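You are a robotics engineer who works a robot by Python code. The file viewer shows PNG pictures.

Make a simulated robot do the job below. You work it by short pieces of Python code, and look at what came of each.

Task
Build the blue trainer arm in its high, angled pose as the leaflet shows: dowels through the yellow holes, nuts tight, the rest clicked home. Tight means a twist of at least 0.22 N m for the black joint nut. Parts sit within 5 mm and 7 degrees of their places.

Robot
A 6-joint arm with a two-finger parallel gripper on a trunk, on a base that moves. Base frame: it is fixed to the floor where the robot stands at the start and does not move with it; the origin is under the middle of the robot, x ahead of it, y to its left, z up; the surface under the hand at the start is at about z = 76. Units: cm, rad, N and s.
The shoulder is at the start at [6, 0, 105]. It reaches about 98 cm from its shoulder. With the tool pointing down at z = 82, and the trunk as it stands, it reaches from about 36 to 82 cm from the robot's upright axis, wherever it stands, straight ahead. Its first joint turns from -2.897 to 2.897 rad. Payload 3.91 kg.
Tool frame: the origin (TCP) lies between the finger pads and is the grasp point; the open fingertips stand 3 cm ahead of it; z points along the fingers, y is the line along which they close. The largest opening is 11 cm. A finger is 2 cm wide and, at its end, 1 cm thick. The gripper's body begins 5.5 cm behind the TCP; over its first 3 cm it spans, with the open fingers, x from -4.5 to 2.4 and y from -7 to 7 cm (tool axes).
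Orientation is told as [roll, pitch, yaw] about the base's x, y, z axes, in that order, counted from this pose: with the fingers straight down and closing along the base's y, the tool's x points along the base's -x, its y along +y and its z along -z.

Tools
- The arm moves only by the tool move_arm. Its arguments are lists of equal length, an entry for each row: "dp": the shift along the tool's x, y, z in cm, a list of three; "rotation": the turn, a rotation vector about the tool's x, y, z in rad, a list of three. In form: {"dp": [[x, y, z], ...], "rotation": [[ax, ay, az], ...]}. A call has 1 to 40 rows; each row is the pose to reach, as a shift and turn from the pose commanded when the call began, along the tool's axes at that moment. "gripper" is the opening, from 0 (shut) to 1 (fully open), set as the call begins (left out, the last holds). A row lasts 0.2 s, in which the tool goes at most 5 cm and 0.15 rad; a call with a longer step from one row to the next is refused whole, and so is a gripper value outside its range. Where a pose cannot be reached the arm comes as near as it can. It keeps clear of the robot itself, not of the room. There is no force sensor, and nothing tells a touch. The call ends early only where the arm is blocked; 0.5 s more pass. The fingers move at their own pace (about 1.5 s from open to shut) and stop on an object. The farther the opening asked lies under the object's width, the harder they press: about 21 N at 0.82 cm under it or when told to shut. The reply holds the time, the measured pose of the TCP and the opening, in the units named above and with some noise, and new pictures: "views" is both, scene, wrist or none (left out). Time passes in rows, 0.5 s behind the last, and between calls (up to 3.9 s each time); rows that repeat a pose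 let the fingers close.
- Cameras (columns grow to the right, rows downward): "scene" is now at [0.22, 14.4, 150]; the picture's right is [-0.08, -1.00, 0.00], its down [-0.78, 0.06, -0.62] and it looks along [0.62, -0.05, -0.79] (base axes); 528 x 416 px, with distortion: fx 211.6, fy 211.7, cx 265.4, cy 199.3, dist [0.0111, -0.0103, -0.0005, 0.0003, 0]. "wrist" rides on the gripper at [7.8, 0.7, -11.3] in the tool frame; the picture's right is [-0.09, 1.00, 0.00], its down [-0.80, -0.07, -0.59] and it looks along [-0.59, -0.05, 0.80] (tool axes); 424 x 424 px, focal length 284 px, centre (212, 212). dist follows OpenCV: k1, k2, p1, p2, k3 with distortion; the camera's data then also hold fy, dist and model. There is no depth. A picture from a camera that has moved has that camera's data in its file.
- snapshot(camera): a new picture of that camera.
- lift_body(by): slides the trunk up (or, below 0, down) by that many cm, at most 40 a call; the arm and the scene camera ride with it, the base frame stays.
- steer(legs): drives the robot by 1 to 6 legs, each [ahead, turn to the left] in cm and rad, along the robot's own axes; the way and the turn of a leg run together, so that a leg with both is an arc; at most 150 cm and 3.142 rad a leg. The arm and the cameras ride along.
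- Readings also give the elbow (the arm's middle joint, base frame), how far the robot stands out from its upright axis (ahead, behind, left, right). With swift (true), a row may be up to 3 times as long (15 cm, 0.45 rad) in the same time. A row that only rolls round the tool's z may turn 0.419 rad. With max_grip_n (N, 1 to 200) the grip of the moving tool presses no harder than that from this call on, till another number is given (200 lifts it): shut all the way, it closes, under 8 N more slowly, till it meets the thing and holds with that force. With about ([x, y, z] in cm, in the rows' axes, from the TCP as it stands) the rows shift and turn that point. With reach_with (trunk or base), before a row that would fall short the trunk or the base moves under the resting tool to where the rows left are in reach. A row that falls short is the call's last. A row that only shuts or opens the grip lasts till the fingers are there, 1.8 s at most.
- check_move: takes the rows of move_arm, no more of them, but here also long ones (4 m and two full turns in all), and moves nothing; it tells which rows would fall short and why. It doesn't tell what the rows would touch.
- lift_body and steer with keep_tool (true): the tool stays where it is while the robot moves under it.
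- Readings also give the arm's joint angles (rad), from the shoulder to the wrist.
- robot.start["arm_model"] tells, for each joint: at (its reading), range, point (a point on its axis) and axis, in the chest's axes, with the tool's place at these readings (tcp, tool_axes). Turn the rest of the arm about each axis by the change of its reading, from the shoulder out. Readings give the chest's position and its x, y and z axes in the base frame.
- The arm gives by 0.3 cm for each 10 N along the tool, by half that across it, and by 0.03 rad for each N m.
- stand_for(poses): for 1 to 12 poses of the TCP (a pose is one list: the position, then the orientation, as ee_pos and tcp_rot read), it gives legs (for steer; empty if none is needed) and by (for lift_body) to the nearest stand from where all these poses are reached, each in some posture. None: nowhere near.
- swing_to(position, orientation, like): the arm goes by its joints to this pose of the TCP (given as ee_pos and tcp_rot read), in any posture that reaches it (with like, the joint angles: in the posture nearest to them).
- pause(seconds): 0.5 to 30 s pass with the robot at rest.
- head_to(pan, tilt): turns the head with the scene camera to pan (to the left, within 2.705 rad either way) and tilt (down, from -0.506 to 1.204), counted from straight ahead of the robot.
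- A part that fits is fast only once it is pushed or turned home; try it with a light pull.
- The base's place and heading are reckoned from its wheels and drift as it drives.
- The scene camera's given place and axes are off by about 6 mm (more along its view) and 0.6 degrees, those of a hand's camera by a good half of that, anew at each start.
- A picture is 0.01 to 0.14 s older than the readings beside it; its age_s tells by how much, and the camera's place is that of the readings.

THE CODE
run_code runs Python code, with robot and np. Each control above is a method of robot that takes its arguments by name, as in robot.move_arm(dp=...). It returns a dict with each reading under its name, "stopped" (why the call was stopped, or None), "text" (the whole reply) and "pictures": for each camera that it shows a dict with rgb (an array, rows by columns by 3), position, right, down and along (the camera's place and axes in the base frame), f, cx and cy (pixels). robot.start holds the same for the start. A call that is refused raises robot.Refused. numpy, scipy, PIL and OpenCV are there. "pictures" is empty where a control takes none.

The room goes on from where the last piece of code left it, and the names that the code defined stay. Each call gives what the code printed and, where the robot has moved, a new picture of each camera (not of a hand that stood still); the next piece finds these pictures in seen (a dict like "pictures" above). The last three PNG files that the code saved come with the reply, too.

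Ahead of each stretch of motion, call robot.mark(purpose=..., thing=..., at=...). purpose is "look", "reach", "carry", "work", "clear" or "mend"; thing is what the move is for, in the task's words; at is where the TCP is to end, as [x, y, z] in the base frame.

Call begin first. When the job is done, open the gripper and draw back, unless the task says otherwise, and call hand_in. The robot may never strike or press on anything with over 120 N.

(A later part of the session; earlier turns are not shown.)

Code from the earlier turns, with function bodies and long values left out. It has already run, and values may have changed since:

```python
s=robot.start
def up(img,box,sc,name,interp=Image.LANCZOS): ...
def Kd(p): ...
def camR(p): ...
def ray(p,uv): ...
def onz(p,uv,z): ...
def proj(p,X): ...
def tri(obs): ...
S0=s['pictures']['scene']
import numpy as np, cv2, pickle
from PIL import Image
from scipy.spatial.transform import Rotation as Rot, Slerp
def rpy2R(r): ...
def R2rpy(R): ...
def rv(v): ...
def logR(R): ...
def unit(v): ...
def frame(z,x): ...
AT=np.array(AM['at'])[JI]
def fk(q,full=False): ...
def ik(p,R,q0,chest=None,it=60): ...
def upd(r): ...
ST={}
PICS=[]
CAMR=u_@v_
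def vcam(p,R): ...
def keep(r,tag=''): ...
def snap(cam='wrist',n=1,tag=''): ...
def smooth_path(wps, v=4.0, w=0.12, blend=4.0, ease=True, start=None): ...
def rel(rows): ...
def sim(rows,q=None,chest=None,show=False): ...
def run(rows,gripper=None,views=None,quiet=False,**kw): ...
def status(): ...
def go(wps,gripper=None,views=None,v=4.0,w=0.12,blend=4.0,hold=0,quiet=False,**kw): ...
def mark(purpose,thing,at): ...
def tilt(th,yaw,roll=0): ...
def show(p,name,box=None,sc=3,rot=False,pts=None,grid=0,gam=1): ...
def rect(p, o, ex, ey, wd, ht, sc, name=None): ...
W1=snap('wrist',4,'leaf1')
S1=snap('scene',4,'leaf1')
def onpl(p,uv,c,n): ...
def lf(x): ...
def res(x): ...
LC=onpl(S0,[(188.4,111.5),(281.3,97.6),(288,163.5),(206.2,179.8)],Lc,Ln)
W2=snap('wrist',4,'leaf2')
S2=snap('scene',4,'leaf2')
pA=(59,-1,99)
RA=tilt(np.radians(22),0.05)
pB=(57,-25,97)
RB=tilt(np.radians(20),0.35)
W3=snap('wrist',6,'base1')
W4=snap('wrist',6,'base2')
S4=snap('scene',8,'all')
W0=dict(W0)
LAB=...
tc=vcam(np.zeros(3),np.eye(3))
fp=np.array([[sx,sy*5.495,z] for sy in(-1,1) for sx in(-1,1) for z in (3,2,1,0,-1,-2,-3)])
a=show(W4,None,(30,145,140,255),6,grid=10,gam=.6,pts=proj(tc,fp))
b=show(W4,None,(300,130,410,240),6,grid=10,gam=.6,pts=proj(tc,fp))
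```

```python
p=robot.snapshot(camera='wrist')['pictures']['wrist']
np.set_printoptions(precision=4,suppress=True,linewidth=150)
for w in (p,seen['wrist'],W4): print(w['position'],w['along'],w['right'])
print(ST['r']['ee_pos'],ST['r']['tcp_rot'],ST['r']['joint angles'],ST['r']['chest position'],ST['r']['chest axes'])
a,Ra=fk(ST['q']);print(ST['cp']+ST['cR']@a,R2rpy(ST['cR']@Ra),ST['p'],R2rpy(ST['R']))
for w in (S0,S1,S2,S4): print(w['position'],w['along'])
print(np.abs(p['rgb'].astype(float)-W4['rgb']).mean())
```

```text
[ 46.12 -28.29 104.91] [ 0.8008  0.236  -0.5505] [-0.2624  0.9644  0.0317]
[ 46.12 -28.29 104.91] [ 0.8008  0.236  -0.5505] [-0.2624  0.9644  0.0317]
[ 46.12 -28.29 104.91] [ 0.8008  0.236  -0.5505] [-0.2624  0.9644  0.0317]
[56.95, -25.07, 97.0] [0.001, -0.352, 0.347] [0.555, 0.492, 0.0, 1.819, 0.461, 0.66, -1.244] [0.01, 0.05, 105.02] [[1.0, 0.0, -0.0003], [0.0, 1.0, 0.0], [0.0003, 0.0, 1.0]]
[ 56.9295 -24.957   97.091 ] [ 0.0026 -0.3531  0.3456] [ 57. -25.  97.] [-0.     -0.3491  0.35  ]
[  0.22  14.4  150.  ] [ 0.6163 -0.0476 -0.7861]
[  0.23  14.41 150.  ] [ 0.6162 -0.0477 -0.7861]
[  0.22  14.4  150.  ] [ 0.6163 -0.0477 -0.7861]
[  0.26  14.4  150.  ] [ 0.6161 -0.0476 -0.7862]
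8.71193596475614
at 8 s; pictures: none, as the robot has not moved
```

```python
np.set_printoptions(precision=3,suppress=True,linewidth=150)
src=r'''
from scipy.optimize import least_squares
from scipy.ndimage import map_coordinates
def cal(p,d=None):
    d=DEL if d is None else d
    if p.get('cam')=='scene':return p
    q=dict(p);C=camR(p);u,_,v=np.linalg.svd(C);C=u@v
    q['position']=np.array(p['position'])+C@d[:3];C=C@rv(d[3:6])
    q['right'],q['down'],q['along']=C.T;return q
def pj(p,X):
    if 'dist' in p:return proj(p,X).reshape(-1,2)
    c=(np.asarray(X,float).reshape(-1,3)-p['position'])@camR(p)
    return c[:,:2]/c[:,2:]*p['f']+[p['cx'],p['cy']]
def line(a,b,n=12,t0=.08,t1=.92):
    return np.array(a,float)+np.linspace(t0,t1,n)[:,None]*(np.array(b,float)-np.array(a,float))
def circ(c,ax,r,cam,a0=0,a1=360,n=24):
    # angle 0 is the side facing the camera
    ax=unit(ax);c=np.array(c,float);e=cam['position']-c;e=unit(e-ax*(e@ax));f=np.cross(ax,e)
    a=np.radians(np.linspace(a0,a1,n,endpoint=(a1-a0)<360))[:,None]
    return c+r*(np.cos(a)*e+np.sin(a)*f)
def sides(a,b,r,cam,n=8,t0=.1,t1=.9,which=(1,-1)):
    a=np.array(a,float);b=np.array(b,float);ax=unit(b-a);e=cam['position']-a;e=e-ax*(e@ax);D=np.linalg.norm(e);e/=D;f=np.cross(ax,e)
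    cs=r/D;sn=np.sqrt(1-cs*cs)
    return [line(a+r*(cs*e+s*sn*f),b+r*(cs*e+s*sn*f),n,t0,t1) for s in which]
def featimg(p,mode):
    im=p['rgb'].astype(np.float32)
    if mode=='rgb':return im
    if mode=='lum':return im.mean(2,keepdims=True)
    if mode=='blue':return (im[...,2:3]-im[...,0:1])
    if mode=='red':return (im[...,0:1]-im[...,1:2])
    if mode=='chr':return np.stack([im[...,2]-im[...,0],im[...,0]-im[...,1]],2)
def edges(p,uv,rng=2.5,mode='rgb',thr=4):
    im=featimg(p,mode);t=np.gradient(uv,axis=0);t/=np.linalg.norm(t,axis=1,keepdims=True)+1e-9;n=np.c_[-t[:,1],t[:,0]]
    s=np.arange(-rng-1,rng+1.01,.25);prof=0
    for o in(-.7,0,.7):
        P=uv[:,None]+s[None,:,None]*n[:,None]+o*t[:,None]
        prof=prof+np.stack([map_coordinates(im[...,k],[P[...,1],P[...,0]],order=1,mode='nearest') for k in range(im.shape[2])],2)/3
    g=np.linalg.norm(prof[:,6:]-prof[:,:-6],axis=2);ss=s[3:-3]
    k=(g*np.exp(-.5*(ss/(1.5*rng))**2)).argmax(1);off=np.zeros(len(uv));w=np.zeros(len(uv))
    for i in range(len(uv)):
        if 0<k[i]<len(ss)-1 and g[i,k[i]]>thr and 1<uv[i,0]<im.shape[1]-2 and 1<uv[i,1]<im.shape[0]-2:
            a=max(0,k[i]-5);b=k[i]+6;gg=np.clip(g[i,a:b]-.6*g[i,k[i]],0,None);off[i]=(gg*ss[a:b]).sum()/gg.sum();w[i]=1
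    return uv+off[:,None]*n,n,w
def efit(model,x0,prior=None,rngs=(3,2,1.5,1.2),extra=None,fs=.4,quiet=False):
    # model(x) -> list of (picture(calibrated), points, mode[, mask fn])
    x=np.array(x0,float);x0=x.copy();pr=None if prior is None else np.array(prior,float)
    for rg in rngs:
        M=[]
        for c in model(x):
            uv=pj(c[0],c[1]);e,n,w=edges(c[0],uv,rg,c[2])
            if len(c)>3 and c[3] is not None:w=w*c[3](uv)
            M.append((e,n,w))
        def res(x):
            r=[((pj(c[0],c[1])-e)*n).sum(1)*w for c,(e,n,w) in zip(model(x),M)]
            if pr is not None:r.append((x-x0)/pr*.4)
            if extra:r.append(extra(x))
            return np.concatenate(r)
        o=least_squares(res,x,loss='soft_l1',f_scale=fs,x_scale='jac');x=o.x
    r=res(x);N=int(sum(m[2].sum() for m in M));nn=sum(len(m[2]) for m in M)
    sd=np.sqrt(np.diag(np.linalg.pinv(o.jac.T@o.jac)))*.4
    if not quiet:print('fit',x,'\n sd',sd,'rms',np.sqrt((r[:nn]**2).sum()/max(N,1)).round(2),'n',N,'/',nn)
    efit.M=M;efit.sd=sd;efit.r=r
    return x
def over(curves,name,pid=None,sc=None,pad=12,gam=.8,box=None,size=620):
    ids=[]
    for c in curves:
        if c[0]['id'] not in ids and (pid is None or c[0]['id'] in pid):ids.append(c[0]['id'])
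    T=[]
    for i in ids:
        cs=[c for c in curves if c[0]['id']==i];uv=[pj(c[0],c[1]) for c in cs]
        uv=np.vstack([u[c[3](u)>0] if len(c)>3 and c[3] is not None else u for u,c in zip(uv,cs)])
        b=box or (*np.maximum(uv.min(0)-pad,0),*np.minimum(uv.max(0)+pad,cs[0][0]['rgb'].shape[1::-1]));b=[int(v) for v in b]
        T.append(show(cs[0][0],None,b,sc or size/max(b[2]-b[0],b[3]-b[1]),pts=uv,grid=10,gam=gam))
    tile(T,name)
def tile(T,name,per=None):
    per=per or (2 if len(T)<=4 else 3);H=max(t.shape[0] for t in T);W=max(t.shape[1] for t in T);nr=(len(T)+per-1)//per
    A=np.zeros((H*nr,W*min(per,len(T)),3),np.uint8)
    for i,t in enumerate(T):A[i//per*H:i//per*H+t.shape[0],i%per*W:i%per*W+t.shape[1]]=t
    Image.fromarray(A).save(name)
Z=np.array([0,0,1.])
'''
exec(src); open('h3.py','w').write(src)
DEL=np.zeros(6);W0['id']=-1;W0['cam']='wrist'
def basem(x,views):
    d=x[:6];o=x[6:9];yaw=x[9];D=np.array([np.cos(yaw),np.sin(yaw),0]);L=np.array([-D[1],D[0],0]);out=[]
    hw,hd,pw,pf=x[10:14]
    for w in views:
        c=cal(w,d);q=[o+a*hw*L+b*hd*D for a,b in((1,-1),(1,1),(-1,1),(-1,-1))]
        for i in range(4):out.append((c,line(q[i],q[(i+1)%4],24 if i%2 else 6,*((.04,.96) if i%2 else (.2,.8))),'blue'))
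    return out
x0=np.r_[DEL,64.66,-8.85,76.7,.226,5.83,.82,9,1]
x=efit(lambda x:basem(x,[W0,W3,W4]),x0,[.35]*3+[.006]*3+[9]*8)
over(basem(x,[W0,W3,W4]),'a.png')
```

```text
fit [-0.264  0.059 -0.711 -0.004 -0.006 -0.004 64.433 -9.457 77.154  0.223  5.834  0.82   9.     1.   ] 
 sd [0.219 0.339 0.295 0.006 0.002 0.002 0.398 0.192 0.35  0.003 0.032 0.005 9.    9.   ] rms 0.08 n 180 / 180
at 8 s; pictures: a.png
```

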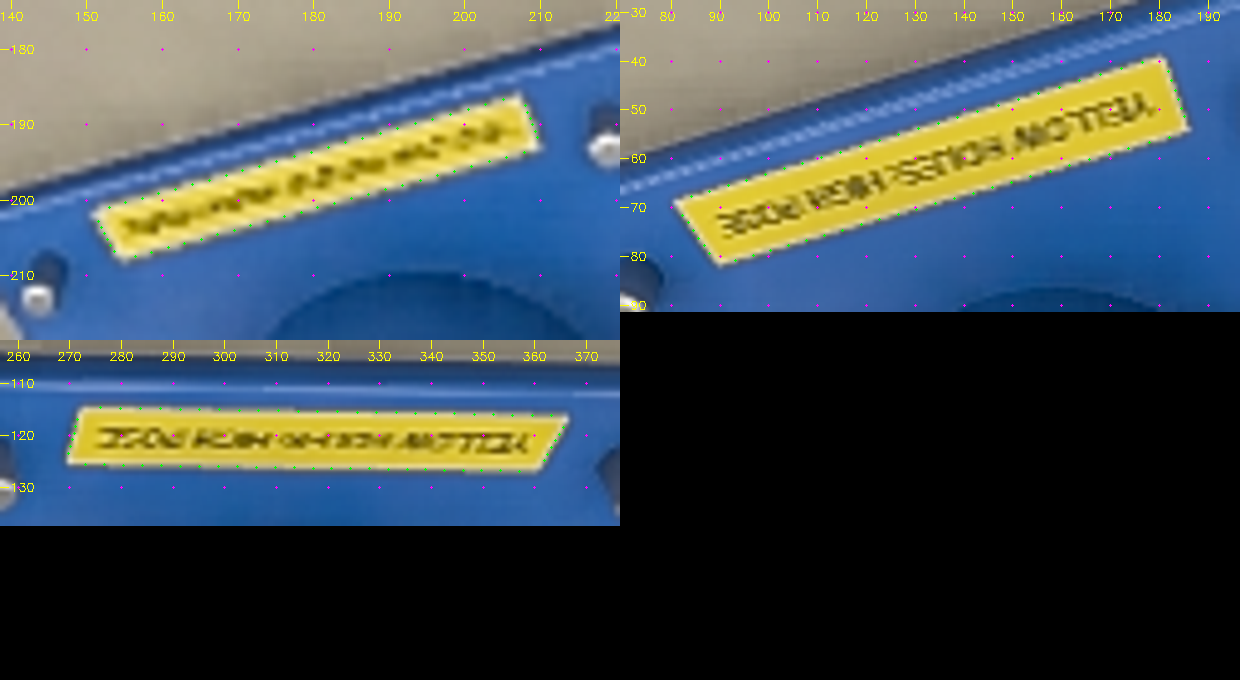

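```python
CAMP=np.array([7.81,.65,-11.32])
def tcam(w,d=None):
    q=dict(w);q.update(vcam(np.zeros(3),np.eye(3)));q['id']=w['id']+10000;return cal(q,d)
def fingm(w,d,g,w0,tp,zt=3.0):
    c=tcam(w,d);out=[]
    for sy in(-1,1):
        y=sy*g/2
        out.append((c,line([-w0,y,zt],[w0,y,zt],8,.2,.8),'rgb'))
        out.append((c,line([-w0,y,zt],[-w0-tp*4,y,zt-4],12,.1,.9),'rgb'))
        out.append((c,line([w0,y,zt],[w0+tp*4,y,zt-4],12,.1,.9),'rgb'))
    return out
m=lambda x:fingm(W4,x[:6],10.99,x[6],x[7])+fingm(W3,x[:6],10.99,x[6],x[7])
x=efit(m,[0,.35,.5,0,0,0,1,0],[.5]*3+[.006]*3+[.2,.1],rngs=(4,3,2,1.5))
over(m(x),'a.png',size=1300,pid=[W4['id']+10000])
```

```text
fit [ 0.093  0.188  0.485 -0.006 -0.008 -0.007  0.968 -0.001] 
 sd [0.059 0.051 0.01  0.004 0.003 0.001 0.009 0.004] rms 0.28 n 120 / 128
at 8 s; pictures: a.png
```

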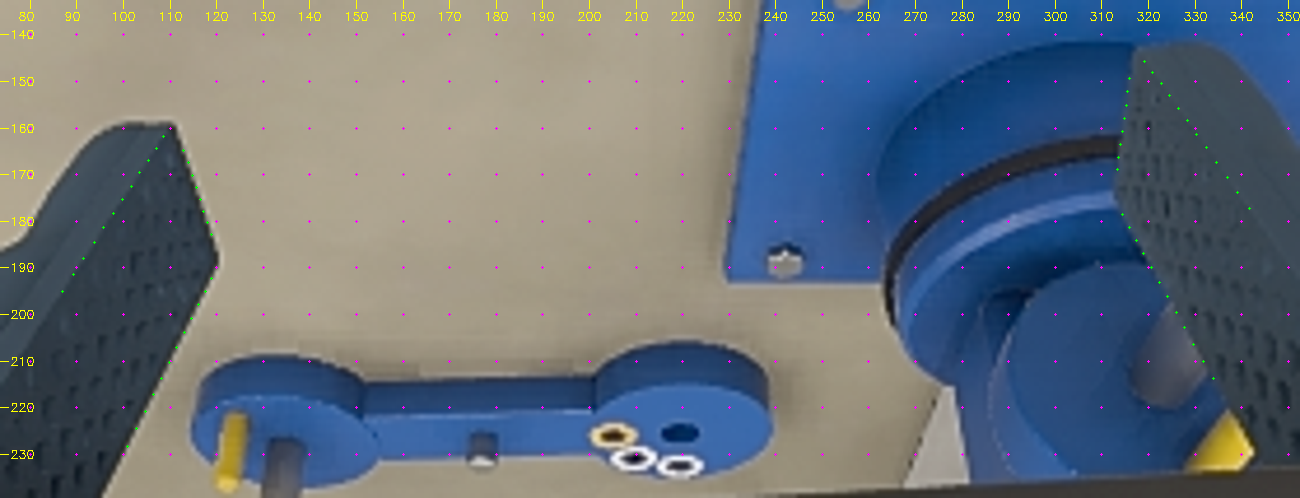

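```python
def lab(o,yaw,hw,hd,c):
    D=np.array([np.cos(yaw),np.sin(yaw),0]);L=np.array([-D[1],D[0],0])
    q=[o+a*hw*L+b*hd*D for a,b in((1,-1),(1,1),(-1,1),(-1,-1))]
    return [(c,line(q[i],q[(i+1)%4],24 if i%2 else 6,*((.04,.96) if i%2 else (.2,.8))),'blue') for i in range(4)]
def m(x):
    out=fingm(W4,x[:6],10.99+x[8],x[6],0,3+x[7])
    for w in (W0,W3,W4): out+=lab(x[9:12],x[12],x[13],x[14],cal(w,x[:6]))
    return out
x=efit(m,[0.09,.19,.48,-.006,-.008,-.007,.97,0,0,64.66,-9.2,76.7,.224,5.83,.82],[.5]*3+[.006]*3+[.2,.1,.1]+[9]*6,rngs=(4,3,2,1.5))
k=0
for c,(e,n,w) in zip(m(x),efit.M): print(c[0]['id'],efit.r[k:k+len(w)].mean().round(2),end='; ');k+=len(w)
```

```text
fit [ 0.417  0.627  0.451  0.024 -0.027 -0.003  0.975 -0.01   0.046 63.757 -9.711 76.448  0.208  5.789  0.842] 
 sd [0.027 0.084 0.112 0.003 0.002 0.001 0.01  0.093 0.085 0.122 0.063 0.088 0.002 0.03  0.006] rms 0.45 n 219 / 244
10005 -0.18; 10005 -0.35; 10005 -0.02; 10005 -0.33; 10005 -0.24; 10005 -0.11; -1 -0.5; -1 -0.13; -1 0.17; -1 -0.13; 4 0.51; 4 -0.02; 4 0.07; 4 -0.14; 5 -0.09; 5 0.3; 5 -0.45; 5 0.37;
at 8 s; pictures: none, as the robot has not moved
```

```python
def withpose(w,p,R):
    q=dict(w);q.update(vcam(p,R));return q
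W0['cp']=W0['ee'];W0['cR']=rpy2R([0,0,0])
QS={-1:AT,4:[0.031,0.328,2.028,0.087,0.401,-0.154],5:[0.555,0.492,1.819,0.461,0.66,-1.244]}
def srcs(w):
    a,Ra=fk(np.array(QS[w['id']]))
    return dict(cam=w,ee=withpose(w,w['ee'],w['eR']),cmd=withpose(w,w['cp'],w['cR']),fk=withpose(w,a+ST['cp'],Ra))
DEL=np.array([0.09,.19,.48,-.006,-.008,-.007])
for w in (W0,W3,W4):
    for k,v in srcs(w).items():print(w['id'],k,v['position'],logR(camR(w).T@camR(v)))
for k in ('cam','ee','cmd','fk'):
  for d in (DEL,np.zeros(6)):
    print(k,[ (lambda t:(t[0].round(2).tolist(),np.array(t[1]).ravel().tolist()))(tri([(cal(srcs(globals()[n])[k],d),v[i]) for n,v in LAB.items()])) for i in (0,3)])
```

```text
-1 cam [ 35.04  -0.09 122.18] [-0.  0.  0.]
-1 ee [ 35.111  -0.059 122.157] [ 0.  0. -0.]
-1 cmd [ 35.1   -0.07 122.15] [-0.001  0.001  0.001]
-1 fk [ 35.129   0.01  122.289] [-0.001  0.001  0.001]
4 cam [ 47.52  -0.9  106.8 ] [ 0. -0. -0.]
4 ee [ 47.401  -0.864 106.731] [ 0.001 -0.001  0.001]
4 cmd [ 47.5    -0.925 106.57 ] [ 0.001 -0.001 -0.003]
4 fk [ 47.494  -0.86  106.753] [-0.002  0.001  0.   ]
5 cam [ 46.12 -28.29 104.91] [ 0.  0. -0.]
5 ee [ 46.168 -28.29  104.934] [ 0.    -0.     0.001]
5 cmd [ 46.246 -28.234 104.966] [ 0.003  0.001 -0.001]
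5 fk [ 46.14  -28.181 105.027] [-0.001  0.     0.003]
cam [([63.15, -3.71, 76.86], [-0.6, -2.3, -0.2, -0.1, 0.4, 1.1]), ([67.28, -14.59, 77.01], [-0.7, -1.9, -0.2, 0.2, 0.3, 0.8])]
cam [([62.57, -3.37, 76.73], [0.1, -2.0, -0.2, 0.0, -0.0, 0.9]), ([66.8, -14.33, 76.67], [-0.1, -1.6, -0.1, 0.1, -0.0, 0.8])]
ee [([63.13, -3.69, 76.87], [-0.4, -0.6, 0.2, -0.7, 0.3, 0.7]), ([67.26, -14.57, 76.99], [-0.2, -0.4, 0.1, -0.4, 0.1, 0.4])]
ee [([62.55, -3.35, 76.73], [0.3, -0.3, 0.2, -0.6, -0.1, 0.5]), ([66.77, -14.31, 76.65], [0.3, -0.1, 0.2, -0.6, -0.2, 0.4])]
cmd [([63.09, -3.71, 76.93], [0.2, -1.0, -0.0, -0.1, -0.1, 0.5]), ([67.22, -14.55, 77.06], [-0.0, -0.7, -0.0, 0.1, -0.0, 0.3])]
cmd [([62.51, -3.37, 76.8], [0.9, -0.8, -0.0, 0.0, -0.5, 0.4]), ([66.74, -14.29, 76.72], [0.5, -0.5, 0.1, -0.1, -0.4, 0.3])]
fk [([63.17, -3.58, 77.09], [-0.3, -1.5, -0.0, -0.2, 0.2, 0.8]), ([67.32, -14.44, 77.17], [-0.4, -1.1, -0.1, 0.2, 0.2, 0.5])]
fk [([62.59, -3.25, 76.95], [0.5, -1.2, -0.0, -0.1, -0.2, 0.6]), ([66.83, -14.18, 76.83], [0.1, -0.9, 0.0, -0.0, -0.1, 0.5])]
at 8 s; pictures: none, as the robot has not moved
```

```python
src=r'''
def fuse(w):
    # mean of camera data, TCP reading, joint model and command
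    C=camR(w);u,_,v=np.linalg.svd(C);Rc=(u@v)@CAMR.T
    Rs=[Rc,w['eR'],w['kR'],w['cR']];wt=np.array([1,1,.7,.3 if np.linalg.norm(logR(w['cR'].T@w['eR']))<.012 else 0]);R=Rot.from_matrix(np.array(Rs)).mean(wt).as_matrix()
    ps=np.array([w['position']-R@CAMP,w['ee'],w['kp'],w['cp']]);wt=np.array([1,1,.6,.4 if np.linalg.norm(w['cp']-w['ee'])<.3 else 0]);p=wt@ps/wt.sum()
    q=dict(w);q.update(vcam(p,R));q['P']=p;q['Rt']=R;q['raw']=(w['position'],Rc);return q
def wsnap(n=6,tag=''):
    w=snap('wrist',n,tag);w['ee']=ST['mp'].copy();w['eR']=ST['mR'].copy();a,Ra=fk(ST['q']);w['kp']=ST['cp']+ST['cR']@a;w['kR']=ST['cR']@Ra;w['q']=ST['q'].copy()
    w=fuse(w);PICS[w['id']]=w;return w
def DL(yaw): return np.array([np.cos(yaw),np.sin(yaw),0]),np.array([-np.sin(yaw),np.cos(yaw),0])
def shifted(c,e):
    q=dict(c);q['position']=c['position']+e[:3];C=rv(e[3:6])@camR(c);q['right'],q['down'],q['along']=C.T;return q
FP_OPEN=[np.array([(0,252),(0,248),(20,243),(47,212),(63,185),(79,181),(92,160),(100,155),(113,156),(124,189),(96,247)]),np.array([(314,139),(338,139),(355,163),(370,164),(387,187),(424,218),(424,232),(344,236),(309,176)])]
def bodymask(uv): return (uv[:,1]<250.5-uv[:,0]*.0545-2).astype(float)
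def openmask(uv):
    m=bodymask(uv)
    for P in FP_OPEN:
        m=m*np.array([cv2.pointPolygonTest(P.astype(np.float32),(float(a),float(b)),False)<0 for a,b in uv])
    return m
'''
exec(src); open('h4.py','w').write(src)
def addk(w):
    a,Ra=fk(np.array(QS[w['id']]));w['kp']=a+ST['cp'];w['kR']=Ra;return fuse(w)
F0,F3,F4=[addk(w) for w in (W0,W3,W4)]
def m(x):
    out=fingm(W4,x[:6],10.99+x[8],x[6],0,3+x[7]);D,L=DL(x[12]);o=x[9:12]
    for i,w in enumerate((F0,F3,F4)):
        c=shifted(cal(w,x[:6]),x[21+6*i:27+6*i]);out+=lab(o,x[12],x[13],x[14],c)
        hw,f,b,th,rr,zr=x[15:21]
        # plate: bottom front edge, far/side top edges
        out.append((c,line(o+f*D+hw*L-th*Z,o+f*D-hw*L-th*Z,24),'blue',openmask))
        if w is not F4: out.append((c,line(o+f*D-hw*L,o+(f+8)*D-hw*L,12),'blue',openmask))
        out.append((c,line(o+f*D+hw*L,o+(f+(7 if w is F4 else 16))*D+hw*L,16),'blue',openmask))
        if w is F4: out.append((c,line(o+b*D-hw*L,o+b*D-3.5*L,8),'blue',openmask))
        out.append((c,circ(o+(f+b)/2*D+zr*Z,Z,rr,c,-50,50,20),'blue',openmask))
    return out
x0=np.r_[0.09,.19,.48,-.006,-.008,-.007,.97,0,0,65.2,-9.15,76.9,.224,5.83,.82,9.4,-1.8,16.5,1.,4.7,3.6,np.zeros(18)]
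pr=[.5]*3+[.006]*3+[.2,.1,.1]+[9]*12+([.04]*3+[.0008]*3)*3
over(m(x0),'b.png',pid=[-1,4,5])
x=efit(m,x0,pr,rngs=(5,4,3,2,1.5));over(m(x),'a.png',pid=[-1,4,5])
```

```text
fit [ 0.065  0.053  0.411 -0.017 -0.006 -0.007  0.969 -0.02   0.029 65.414 -9.021 77.216  0.227  5.752  0.813  9.401 -1.423 18.071  1.035  5.381  3.845
  0.005  0.007 -0.003  0.    -0.    -0.    -0.009 -0.001 -0.038 -0.     0.    -0.     0.003 -0.006  0.046  0.    -0.     0.   ] 
 sd [0.028 0.076 0.131 0.003 0.002 0.001 0.009 0.096 0.089 0.114 0.047 0.134 0.002 0.019 0.005 0.025 0.036 0.106 0.063 0.049 0.057 0.038 0.037 0.038
 0.001 0.001 0.001 0.036 0.036 0.053 0.001 0.001 0.001 0.037 0.04  0.059 0.001 0.001 0.001] rms 0.19 n 439 / 456
at 8 s; pictures: b.png, a.png
```

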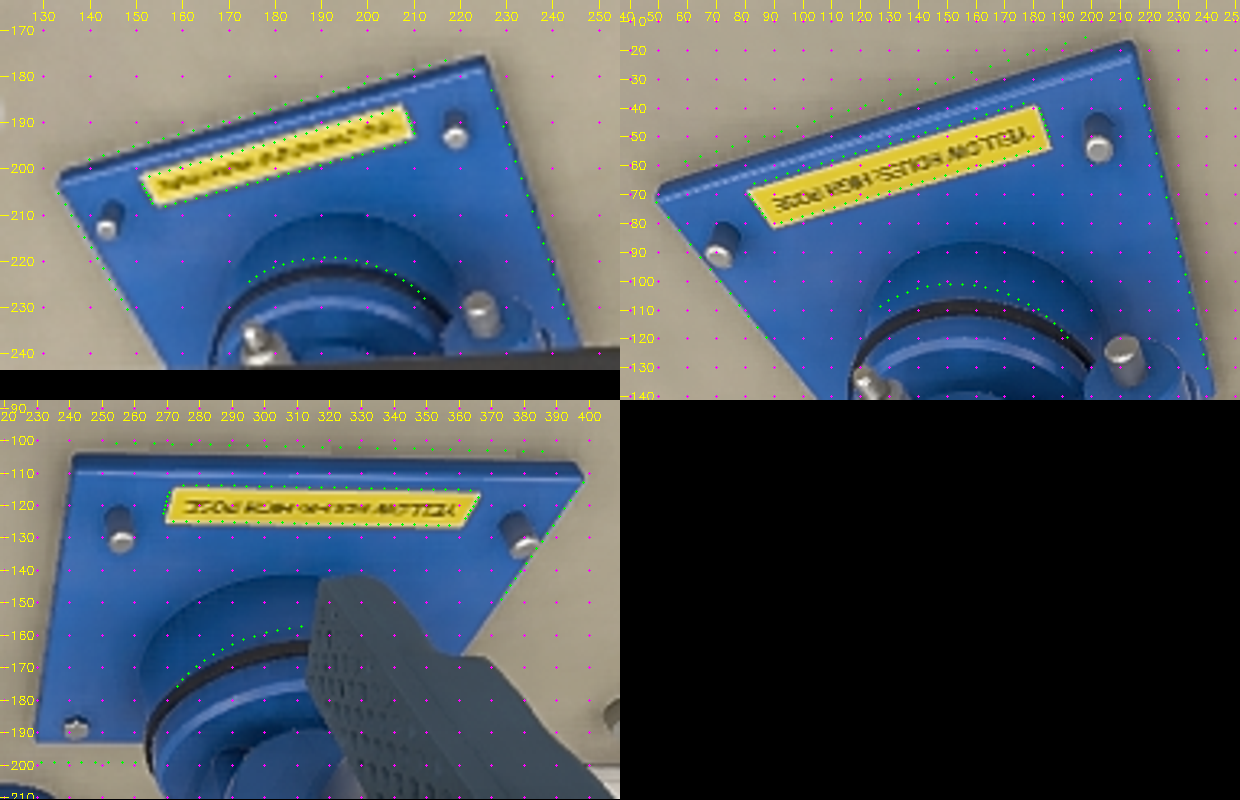

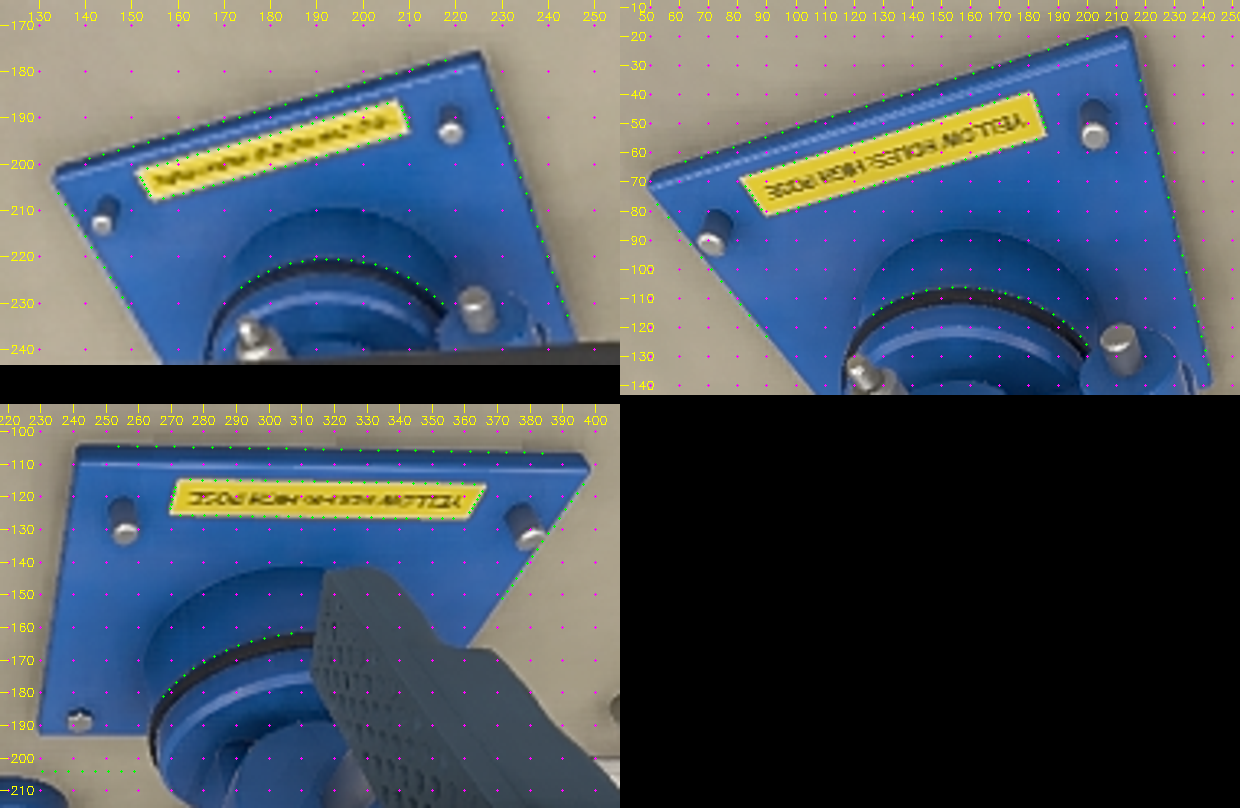

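```python
o=x[9:12].copy();D,L=DL(x[12]);DEL=x[:6].copy()
tf=lambda X:np.array([(X-o)@D,(X-o)@L,(X-o)[2]])
print('back',tf(onz(cal(F4),(230,193),o[2])),'BL',tf(onz(cal(F3),(242.5,140),o[2])))
print('pinL',tf(tri([(cal(F3),(202.8,54.8)),(cal(F4),(380.2,133.3)),(cal(F0),(219,193.3))])[0]))
print('pinR',tf(tri([(cal(F3),(70.9,92.2)),(cal(F4),(256,131.9)),(cal(F0),(143.5,213.3))])[0]))
for n,uv in dict(tip=(120.3,132.5),shoulder=(126,141),root=(144,165),dowtip=(131,166.5),dowroot=(146,186),discL=(179.5,160),discB=(158,138.5),discT=(135,196.5)).items():print(n,tf(onpl(cal(F3),uv,o,L)))
print('root2',tf(tri([(cal(F3),(144,165)),(cal(F4),(323.5,212.5))])[0]))
print('mpin',tf(tri([(cal(F3),(210.8,123.3)),(cal(F0),(224,229.3)),(S4,(286.3,170.5))])[0]))
for dd in (-1,0,1,2,3): print(dd,tf(onpl(cal(F3),(210.8,123.3),o+dd*D,D)),tf(onpl(cal(F0),(224,229.3),o+dd*D,D)),tf(onpl(S4,(286.3,170.5),o+dd*D,D)))
print(proj(S4,[o,o+D*-.1+L*7.7+Z*1.5,o-D*.1-L*7.7+Z*1.5]))
```

```text
back [14.742 -9.341  0.   ] BL [14.755  9.289  0.   ]
pinL [0.455 7.572 1.482]
pinR [ 0.448 -7.629  1.512]
tip [ 0.174  0.    10.352]
shoulder [ 1.176 -0.    10.425]
root [ 4.742 -0.    10.374]
dowtip [ 2.539  0.    12.32 ]
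dowroot [ 5.595 -0.    12.405]
discL [14.217  0.     1.832]
discB [ 7.165 -0.     4.35 ]
discT [ 3.852 -0.    14.783]
root2 [ 4.679  0.023 10.294]
mpin [8.482 6.154 2.14 ]
-1 [-1.     8.514 13.112] [-1.     8.595 13.376] [-1.    10.589 12.104]
0 [-0.     8.274 11.974] [-0.     8.33  12.183] [-0.    10.119 11.044]
1 [ 1.     8.033 10.835] [ 1.     8.066 10.989] [1.    9.648 9.983]
2 [2.    7.793 9.696] [2.    7.801 9.796] [2.    9.178 8.922]
3 [3.    7.553 8.558] [3.    7.536 8.603] [3.    8.708 7.861]
[[304.804 183.124]
 [289.725 184.808]
 [320.585 177.418]]
at 8 s; pictures: none, as the robot has not moved
```

```python
def basecurves(c,o,yaw,g,mask,what='lab plate pins ring'):
    # g: hw,hd(label), HW,f,b,th(plate), rr,zr,dr(ring), pd,pl,ph,prad(pins)
    D,L=DL(yaw);out=[];hw,hd,HW,f,b,th,rr,zr,dr,pd,pl,ph,prad=g
    if 'lab' in what: out+=[(*k,mask) for k in lab(o,yaw,hw,hd,c)]
    cl=(c['position']-o)@L
    if 'plate' in what:
        out.append((c,line(o+f*D+HW*L-th*Z,o+f*D-HW*L-th*Z,24),'blue',mask))
        for sg in (1,-1):
            if sg*cl<HW: out.append((c,line(o+(f+3)*D+sg*HW*L,o+(f+(7.5 if sg*cl<-3 else 15))*D+sg*HW*L,12),'blue',mask))
        if cl<-10: out.append((c,line(o+b*D-HW*L,o+b*D-5.5*L,8),'blue',mask))
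    if 'ring' in what: out.append((c,circ(o+dr*D+zr*Z,Z,rr,c,-45,45,20),'blue',mask))
    if 'pins' in what:
        for sg in (1,-1):
            a=o+pd*D+sg*pl*L
            out+=[(c,k,'blue',mask) for k in sides(a,a+ph*Z,prad,c,5,.25,.85)]
            out.append((c,circ(a,Z,prad,c,-60,60,6),'blue',mask))
    return out
def m(x):
    out=fingm(W4,x[:6],10.99+x[8],x[6],0,3+x[7])
    for i,w in enumerate((F0,F3,F4)):
        out+=basecurves(shifted(cal(w,x[:6]),x[26+6*i:32+6*i]),x[9:12],x[12],x[13:26],openmask)
    return out
x0=np.r_[0.07,.1,.45,-.012,-.006,-.007,.97,0,0,x[9:15],9.35,-1.42,14.75,1.03,5.38,3.845,8.3,.45,7.6,1.5,.48,np.zeros(18)]
pr=[.5]*3+[.008]*3+[.2,.1,.1]+[9]*15+[.05,.2]+([.04]*3+[.0008]*3)*3
x=efit(m,x0,pr,rngs=(3,2,1.5,1.5));over(m(x),'a.png',pid=[-1,4,5]);XB=x.copy()
```

```text
fit [ 0.078  0.13   0.35  -0.013 -0.007 -0.006  0.972 -0.031  0.069 65.25  -9.082 77.243  0.226  5.752  0.81   9.298 -1.433 14.816  1.015  5.448  3.781
  8.443  0.494  7.591  1.5    0.48   0.01   0.009  0.016  0.    -0.     0.    -0.029 -0.012 -0.023 -0.     0.    -0.     0.014  0.003  0.005  0.
 -0.    -0.   ] 
 sd [0.027 0.079 0.15  0.003 0.002 0.001 0.011 0.101 0.106 0.123 0.042 0.126 0.002 0.017 0.005 0.026 0.034 0.076 0.06  0.056 0.059 0.056 0.012 0.02
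 0.05  0.006 0.04  0.038 0.042 0.001 0.001 0.001 0.044 0.037 0.042 0.001 0.001 0.001 0.039 0.039 0.037 0.001 0.001 0.001] rms 0.15 n 509 / 516
at 8 s; pictures: a.png
```

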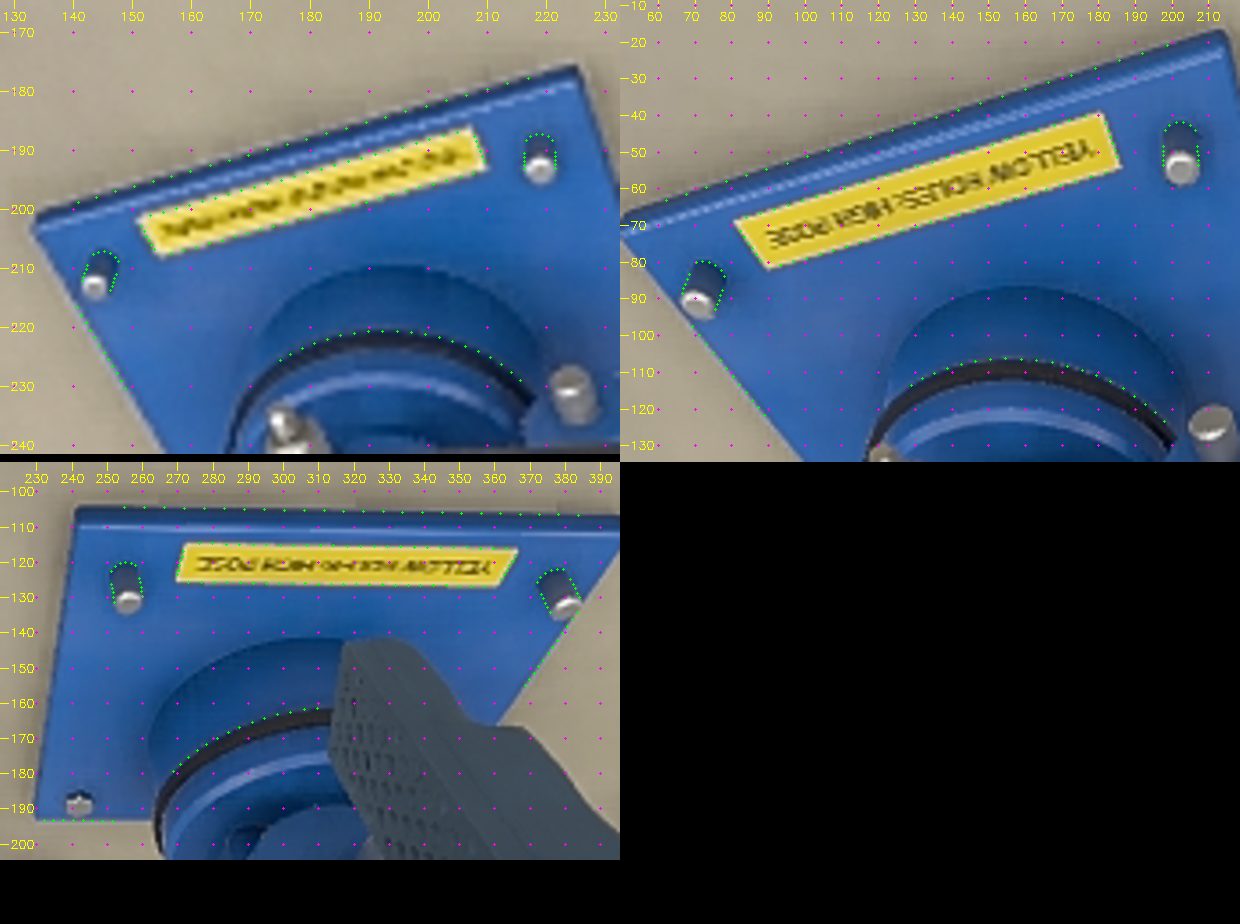

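```python
DEL=XB[:6].copy();BO=XB[9:12].copy();BY=XB[12];BG=XB[13:26].copy();ZT=BO[2]-BG[5];D,L=DL(BY)
c0,c3,c4=cal(F0),cal(F3),cal(F4)
def w0c(X,Y):return (X/3-.33,Y/3-.33)
def s4c(X,Y):return (160+(X+.5)/6-.5,110+(Y+.5)/6-.5)
def rc(X,Y):return (423.5-X/3.4,249.5-Y/3.4)
cor=[(onz(c0,w0c(388,353),ZT+.5),s4c(985,620)),(onz(c0,w0c(1077,458),ZT+.5),s4c(443,548)),(onz(c0,w0c(83,349),ZT+2.2),s4c(1214,621)),(onz(c0,w0c(1066,219),ZT+2),s4c(497,689)),(onz(c0,w0c(1122,221),ZT+2),s4c(456,686)),
 (onz(c3,rc(321,465),ZT+1),s4c(552,398)),(onz(c3,rc(155,713),ZT+2.2),s4c(540,481)),(BO+BG[9]*D+BG[10]*L+1.5*Z,s4c(768,464)),(BO+BG[9]*D-BG[10]*L+1.5*Z,s4c(951,419)),(onz(c4,(204.3,226.3),ZT+2),s4c(884,223)),(onz(c0,w0c(508,354),ZT+.8),s4c(895,617))]
def res(e):
    c=shifted(S4,e);return np.r_[(proj(c,[a for a,b in cor])-np.array([b for a,b in cor])).ravel(),e[:3]/.7*.4,e[3:]/.01*.4]
SE=least_squares(res,np.zeros(6),loss='soft_l1',f_scale=.5).x;print(SE,res(SE).round(1));SC=shifted(S4,SE)
TB=lambda X:np.array([X@D,X@L,X[2]])
PARTS={}
for n,(XY,h) in dict(redL=((161,929),2.2),redR=((1214,621),2.2),washA=((985,620),.5),washB=((443,548),.5),washC=((430,470),.5),ringA=((552,398),1),ringB=((98,747),1),ringC=((828,156),1),nutA=((540,481),2.2),nutB=((161,613),2.2),nutC=((111,526),2.2),
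  motA=((1117,631),4.2),motB=((1129,508),4.2),motC=((771,154),4.2),weight=((285,461),1.8),jawA=((895,617),.8),jawAtip=((812,594),.8),jawB=((258,570),.8),jawBtip=((338,541),.8),fore_hole=((456,686),2),fore_shaft=((701,700),2),fore_tail=((325,683),2),up_hole=((857,226),2),up_shaft=((1015,197),2),head_hole=((160,346),2),head_end=((153,288),2),tabFL=((53,1076),0),tabF2=((1180,748),0),tabB=((1290,70),0),post=((75,296),0)).items():
    X=onz(SC,s4c(*XY),ZT+h);PARTS[n]=X;print(n,X.round(1),TB(X).round(1)[:2])
print('base',TB(BO),'leaf',[TB(a).round(1) for a in LC])
print(tri([(c3,rc(803,55)),(SC,s4c(771,154))]),tri([(c3,rc(895,63)),(SC,s4c(828,156))]),tri([(c0,w0c(208,509)),(c4,(186.5,12)),(SC,s4c(1129,508))]))
print(onz(c3,rc(803,108),ZT),onz(c3,rc(895,63),ZT+1),onz(c4,(219.7,225.5),ZT+2),onz(c4,(134,226),ZT+2))
```

```text
[ 0.471 -0.385 -0.439 -0.009 -0.008 -0.002] [-0.1  0.3  0.   0.2 -0.1 -0.3  0.2  0.1  0.4  0.3  0.1 -0.3 -0.3 -0.4 -0.1 -0.8 -0.1 -0.4  1.2  0.7 -0.3  0.4  0.3 -0.2 -0.3 -0.3 -0.3 -0.1]
redL [30.8 38.3 78.4] [38.6 30.5]
redR [ 47.3 -30.   78.4] [ 39.4 -39.8]
washA [ 49.7 -15.   76.7] [ 45.1 -25.8]
washB [58.9 22.9 76.7] [62.5  9.1]
washC [66.6 24.  76.7] [70.3  8.4]
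ringA [73.2 14.3 77.2] [74.5 -2.4]
ringB [43.8 44.6 77.2] [52.7 33.6]
ringC [103.9 -13.4  77.2] [ 98.3 -36.3]
nutA [63.4 15.6 78.4] [65.3  1. ]
nutB [53.3 41.7 78.4] [61.3 28.7]
nutC [61.3 46.4 78.4] [70.1 31.5]
motA [ 45.7 -22.   80.4] [ 39.6 -31.7]
motB [ 56.  -26.2  80.4] [ 48.7 -38.1]
motC [100.   -7.   80.4] [ 95.9 -29.2]
weight [67.1 34.7 78. ] [73.2 18.8]
jawA [50.2 -8.7 77. ] [ 47.  -19.7]
jawAtip [52.6 -3.3 77. ] [ 50.5 -14.9]
jawB [57.6 35.9 77. ] [64.2 22.1]
jawBtip [59.9 30.4 77. ] [65.2 16.3]
fore_hole [46.1 21.6 78.2] [49.7 10.8]
fore_shaft [43.8  5.7 78.2] [44.  -4.3]
fore_tail [46.9 30.2 78.2] [52.5 19. ]
up_hole [ 91.9 -13.8  78.2] [ 86.5 -34. ]
up_shaft [ 95.  -29.   78.2] [ 86.1 -49.6]
head_hole [80.4 45.9 78.2] [88.6 26.7]
head_end [87.7 47.6 78.2] [96.1 26.8]
tabFL [23.8 43.7 76.2] [33.  37.3]
tabF2 [ 39.1 -25.4  76.2] [ 32.4 -33.5]
tabB [117.  -64.9  76.2] [ 99.5 -89.5]
post [89.5 55.1 76.2] [99.6 33.6]
base [ 61.563 -23.453  77.243] leaf [array([ 94.3,  19.9, 102.2]), array([ 94.8, -22.3, 101.7]), array([ 78.9, -21.9,  74.9]), array([78.9, 20.2, 75.9])]
(array([100.242,  -7.003,  80.276]), [array([-0.1,  0.1]), array([-0.1,  0. ])]) (array([102.318, -13.028,  78.373]), [array([ 0.4, -0.1]), array([ 0.1, -0. ])]) (array([ 56.756, -26.756,  79.359]), [array([-0.4,  1.1]), array([ 0.4, -1.4]), array([-0.2,  0.2])])
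[100.818  -7.113  76.228] [104.547 -13.61   77.228] [ 90.576 -14.067  78.228] [ 94.275 -29.562  78.228]
at 8 s; pictures: none, as the robot has not moved
```

```python
src=r'''
def toB(X):
    D,L=DL(BY);X=np.asarray(X,float)-BO;return np.stack([X@D,X@L,X[...,2]],-1)
def frB(a):
    D,L=DL(BY);a=np.asarray(a,float);return BO+a[...,0:1]*D+a[...,1:2]*L+a[...,2:3]*Z
def sbox(lo,hi):
    lo=np.array(lo,float);hi=np.array(hi,float)
    def f(X):
        q=np.maximum(lo-X,X-hi);return np.linalg.norm(np.maximum(q,0),axis=1)+np.minimum(q.max(1),0)
    return f
def scyl(a,b,r):
    a=np.array(a,float);b=np.array(b,float);h=np.linalg.norm(b-a);ax=(b-a)/h
    def f(X):
        t=(X-a)@ax;q=np.c_[np.linalg.norm(X-a-t[:,None]*ax,axis=1)-r,np.maximum(-t,t-h)]
        return np.linalg.norm(np.maximum(q,0),axis=1)+np.minimum(q.max(1),0)
    return f
def sobox(a,b,u,hu,hv):
    a=np.array(a,float);b=np.array(b,float);h=np.linalg.norm(b-a);ax=(b-a)/h;u=unit(u-ax*(np.array(u)@ax));M=np.c_[ax,u,np.cross(ax,u)];g=sbox([0,-hu,-hv],[h,hu,hv])
    return lambda X:g((X-a)@M)
def grid3(x,y,z,st=1.0):
    ax=[np.linspace(a,b,max(2,int(np.ceil((b-a)/st))+1)) for a,b in(x,y,z)];G=np.stack(np.meshgrid(*ax,indexing='ij'),-1)
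    m=np.zeros(G.shape[:3],bool);m[[0,-1]]=1;m[:,[0,-1]]=1;m[:,:,[0,-1]]=1;return G[m]
def handpts(g):
    P=[];N=[]
    def add(p,r,n):P.append(np.c_[p,np.full(len(p),r)]);N.extend([n]*len(p))
    for sg in(1,-1):
        add(grid3((-1,1),(g/2,g/2+1),(1,3),.7)*[1,sg,1],0,'tip');add(grid3((-1,1),(g/2,g/2+1.8),(-5.5,.8))*[1,sg,1],0,'finger')
    add(grid3((-4.5,2.4),(-7.2,7.2),(-8.5,-5.5)),0,'body');add(grid3((-4.5,4),(-6,6),(-13,-8.5),1.5),0,'house')
    add(np.array([[0,0,z] for z in(-15,-18,-20.5)]),5.5,'wrist');add(np.array([[8.4,.7,-12.2]]),2.6,'cam');add(np.array([[6,.7,-14.]]),2,'cam')
    return np.vstack(P),np.array(N)
def clear(rows,g,skip=(),Q=None,chest=None,extra=None,top=5):
    H,N=handpts(g)
    if extra is not None:H=np.vstack([H,extra]);N=np.r_[N,['part']*len(extra)]
    best={};cp,cR=chest if chest is not None else (ST['cp'],ST['cR']);q=ST['q'].copy() if Q is None else np.array(Q)
    for i,(p,R) in enumerate(rows):
        q,_=ik(p,R,q,(cp,cR));_,_,ax,pt=fk(q,True)
        A=np.r_[np.c_[line(pt[1],pt[2],9,0,1),np.full(9,8.)],np.c_[line(pt[2],pt[4],9,.1,1),np.linspace(7,6,9)],[[*(pt[4]+s*3*ax[4]),5] for s in(1,-1)]]
        X=toB(np.r_[p+H[:,:3]@R.T,cp+A[:,:3]@cR.T]);rad=np.r_[H[:,3],A[:,3]];nm=np.r_[N,['arm']*len(A)]
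        for k,f in OBS.items():
            if k in skip:continue
            d=f(X)-rad
            for key,mm in((k,(nm!='tip')&(nm!='part')&(nm!='finger')),(k+'*',(nm=='tip')|(nm=='part')|(nm=='finger'))):
                j=np.where(mm)[0][d[mm].argmin()]
                if key not in best or d[j]<best[key][0]:best[key]=(round(float(d[j]),1),str(nm[j]),i)
    return sorted([(v[0],k,v[1],v[2]) for k,v in best.items()])[:top]
def plan(wps,g,skip=(),q=None,start=None,chest=None,extra=None,**kw):
    rows=smooth_path(wps,start=start,**kw);s=sim(rows,q,chest)
    print('n',s['n'],'err',s['err'],'q',s['qend'].round(2),'step',s['maxstep'].round(2),'marg',s['margin'].min().round(2),int(s['margin'].argmin()),'minJ6',s['minJ6'],'\n   ',clear(rows,g,skip,q,chest,extra))
    return rows,s['qend']
'''
exec(src); open('h5.py','w').write(src)
PB={k:toB(v) for k,v in PARTS.items()};zt=-BG[5]
OBS=dict(table=sbox([-29.2,-70,zt-3],[42,61,zt]),wall=sbox([41,-100,-70],[60,100,150]),post=sbox([36,55,0],[42,61,100]),plate=sbox([-1.43,-9.3,zt],[14.8,9.3,0]),
 turret=scyl([8.4,0,0],[8.4,0,6],5.5),tower=sbox([6.5,-3,0],[12.5,3,14]),disc=scyl([4.7,0,10.35],[6.7,0,10.35],3.7),shaft=scyl([1.1,0,10.35],[4.7,0,10.35],.8),stud=scyl([0,0,10.35],[1.1,0,10.35],.4),
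 bracket=sbox([5,3,7],[9,10.5,12.5]),boss=scyl([3,7.8,10],[6,7.8,10],2),mpin=scyl([1.3,7.8,10],[3,7.8,10],.8),
 leaflet=sobox([17.3,22.4,-1.5],[33,22.4,25],np.array([0,1.,0]),21.3,.4),leafback=sbox([25,1.1,-1],[40,43.7,8]))
for k,(r_,h) in dict(redL=(1.1,2.2),redR=(1.1,2.2),washA=(1.4,.5),washB=(1.4,.5),washC=(1.4,.5),ringA=(1.4,1),ringB=(1.4,1),ringC=(1.4,1),nutA=(2,2.3),nutB=(2,2.3),nutC=(2,2.3),motA=(1.6,4.4),motB=(1.6,4.4),motC=(1.6,4.4),weight=(2,1.9)).items():
    OBS[k]=scyl([*PB[k][:2],zt],[*PB[k][:2],zt+h],r_)
def flat(a,b,hw,h):return sobox([*a[:2],zt+h/2],[*b[:2],zt+h/2],Z,h/2,hw)
for k in('jawA','jawB'):OBS[k]=flat(PB[k]-.2*(PB[k+'tip']-PB[k]),PB[k+'tip'],1,.8)
def union(*f):return lambda X:np.min([g(X) for g in f],0)
def vc(p,r_,h):return scyl([*p[:2],zt],[*p[:2],zt+h],r_)
OBS['fore']=union(flat(PB['fore_tail'],PB['fore_shaft'],1.6,3.2),vc(PB['fore_hole'],3.7,2),vc(PB['fore_shaft'],3.7,2),vc(PB['fore_shaft'],2.6,6.8))
OBS['upper']=union(flat(PB['up_hole'],PB['up_shaft'],1.6,3.2),vc(PB['up_hole'],3.7,2),vc(PB['up_shaft'],3.7,2),vc(PB['up_shaft'],2.6,6.8))
OBS['head']=union(vc(PB['head_hole'],3.7,2),flat(PB['head_hole'],PB['head_end'],3.5,3))
def grasp(pt,R,a=2.2): return np.array(pt)-a*R[:,2]
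for dz in (0,-20):
  ch=(ST['cp']+[0,0,dz],ST['cR']);q0=ik(ST['p'],ST['R'],ST['q'],ch)[0]
  for yaw in (0.2,.4):
    R=tilt(np.radians(38),yaw);g=grasp([*PARTS['redR'][:2],ZT+1.45],R);print('dz',dz,'yaw',yaw)
    rows,q=plan([(g-5*R[:,2]+2*Z,R),(g,R)],5,('redR',),q0,chest=ch)
    R2=tilt(np.radians(38),.4);t=grasp(frB([.49,-7.59,1.45]),R2)
    rows,q=plan([(g+8*Z,R),(t+6*Z-2*D,R2),(t,R2)],2.2,('redR',),q,start=rows[-1],chest=ch)
```

```text
dz 0 yaw 0.2
n 9 err 0.0 q [ 0.87  0.78  2.13  1.77  0.58 -2.77] step [0.08 0.08 0.09 0.25 0.06 0.3 ] marg 0.23 5 minJ6 0.5 
    [(0.2, 'table*', 'tip', 8), (2.2, 'motA*', 'finger', 8), (4.4, 'motA', 'body', 8), (6.0, 'table', 'body', 8), (6.4, 'motB*', 'tip', 8)]
n 11 err 0.0 q [ 0.42  0.87  1.8   1.6   0.47 -2.31] step [0.08 0.08 0.07 0.1  0.02 0.12] marg 0.23 5 minJ6 0.47 
    [(0.2, 'plate*', 'tip', 10), (1.2, 'table*', 'tip', 10), (2.0, 'stud', 'body', 10), (3.0, 'shaft', 'body', 10), (3.1, 'motB', 'cam', 10)]
dz 0 yaw 0.4
n 9 err 0.0 q [ 0.89  0.81  2.05  1.47  0.64 -2.67] step [0.08 0.07 0.07 0.19 0.04 0.27] marg 0.33 5 minJ6 0.57 
    [(0.2, 'table*', 'tip', 8), (2.4, 'motA*', 'finger', 8), (5.4, 'motA', 'body', 8), (6.0, 'table', 'body', 8), (6.9, 'motB*', 'tip', 8)]
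n 11 err 0.0 q [ 0.42  0.87  1.8   1.6   0.47 -2.31] step [0.08 0.07 0.06 0.08 0.03 0.1 ] marg 0.33 5 minJ6 0.47 
    [(0.2, 'plate*', 'tip', 10), (1.2, 'table*', 'tip', 10), (2.0, 'stud', 'body', 10), (3.0, 'shaft', 'body', 10), (3.1, 'motB', 'cam', 10)]
dz -20 yaw 0.2
n 9 err 0.0 q [ 0.87  0.33  2.12  1.1   0.65 -1.97] step [0.08 0.05 0.12 0.14 0.09 0.18] marg 0.44 2 minJ6 0.65 
    [(0.2, 'table*', 'tip', 8), (2.2, 'motA*', 'finger', 8), (4.4, 'motA', 'body', 8), (6.0, 'table', 'body', 8), (6.4, 'motB*', 'tip', 8)]
n 11 err 0.0 q [ 0.42  0.51  1.78  0.96  0.59 -1.57] step [0.08 0.06 0.06 0.09 0.04 0.11] marg 0.44 2 minJ6 0.59 
    [(0.2, 'plate*', 'tip', 10), (1.2, 'table*', 'tip', 10), (2.0, 'stud', 'body', 10), (3.0, 'shaft', 'body', 10), (3.1, 'motB', 'cam', 10)]
dz -20 yaw 0.4
n 9 err 0.0 q [ 0.89  0.38  2.04  0.98  0.79 -2.04] step [0.08 0.05 0.1  0.11 0.06 0.19] marg 0.52 2 minJ6 0.79 
    [(0.2, 'table*', 'tip', 8), (2.4, 'motA*', 'finger', 8), (5.4, 'motA', 'body', 8), (6.0, 'table', 'body', 8), (6.9, 'motB*', 'tip', 8)]
n 11 err 0.0 q [ 0.42  0.51  1.78  0.96  0.59 -1.57] step [0.08 0.06 0.05 0.06 0.05 0.09] marg 0.52 2 minJ6 0.59 
    [(0.2, 'plate*', 'tip', 10), (1.2, 'table*', 'tip', 10), (2.0, 'stud', 'body', 10), (3.0, 'shaft', 'body', 10), (3.1, 'motB', 'cam', 10)]
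at 8 s; pictures: none, as the robot has not moved
```

```python
Rg=tilt(np.radians(38),.35);g=grasp([*PARTS['redR'][:2],ZT+1.45],Rg);pre=g-3.5*Rg[:,2]+1.5*Z
rows,q=plan([(pre-2*Rg[:,2]+3*Z,Rg),(pre,Rg)],5)
mark('reach','red bumper',g)
r=run(rows,gripper=.45)
A1=wsnap(6,'redR pre')
show(A1,'a.png',(120,60,330,240),6,grid=10,pts=pj(cal(A1),np.r_[circ([*PARTS['redR'][:2],ZT+2.2],Z,1.1,cal(A1)),circ([*PARTS['redR'][:2],ZT],Z,1.1,cal(A1))]));
```

```text
n 8 err 0.0 q [ 0.94  0.69  2.12  1.41  0.64 -2.58] step [0.09 0.06 0.08 0.2  0.04 0.27] marg 0.42 5 minJ6 0.57 
    [(3.3, 'redR*', 'tip', 7), (3.6, 'motA*', 'tip', 7), (4.5, 'table*', 'tip', 7), (9.0, 'motB*', 'tip', 7), (9.8, 'motA', 'body', 7)]
t 10.0 tcp [ 43.95 -31.13  83.81] err(tool) [-0.038  0.066 -0.149] rerr [-0.002  0.004 -0.002] gap 4.92 q [ 0.934  0.684  2.117  1.396  0.641 -2.573]
at 10 s; pictures: scene, wrist, a.png
```

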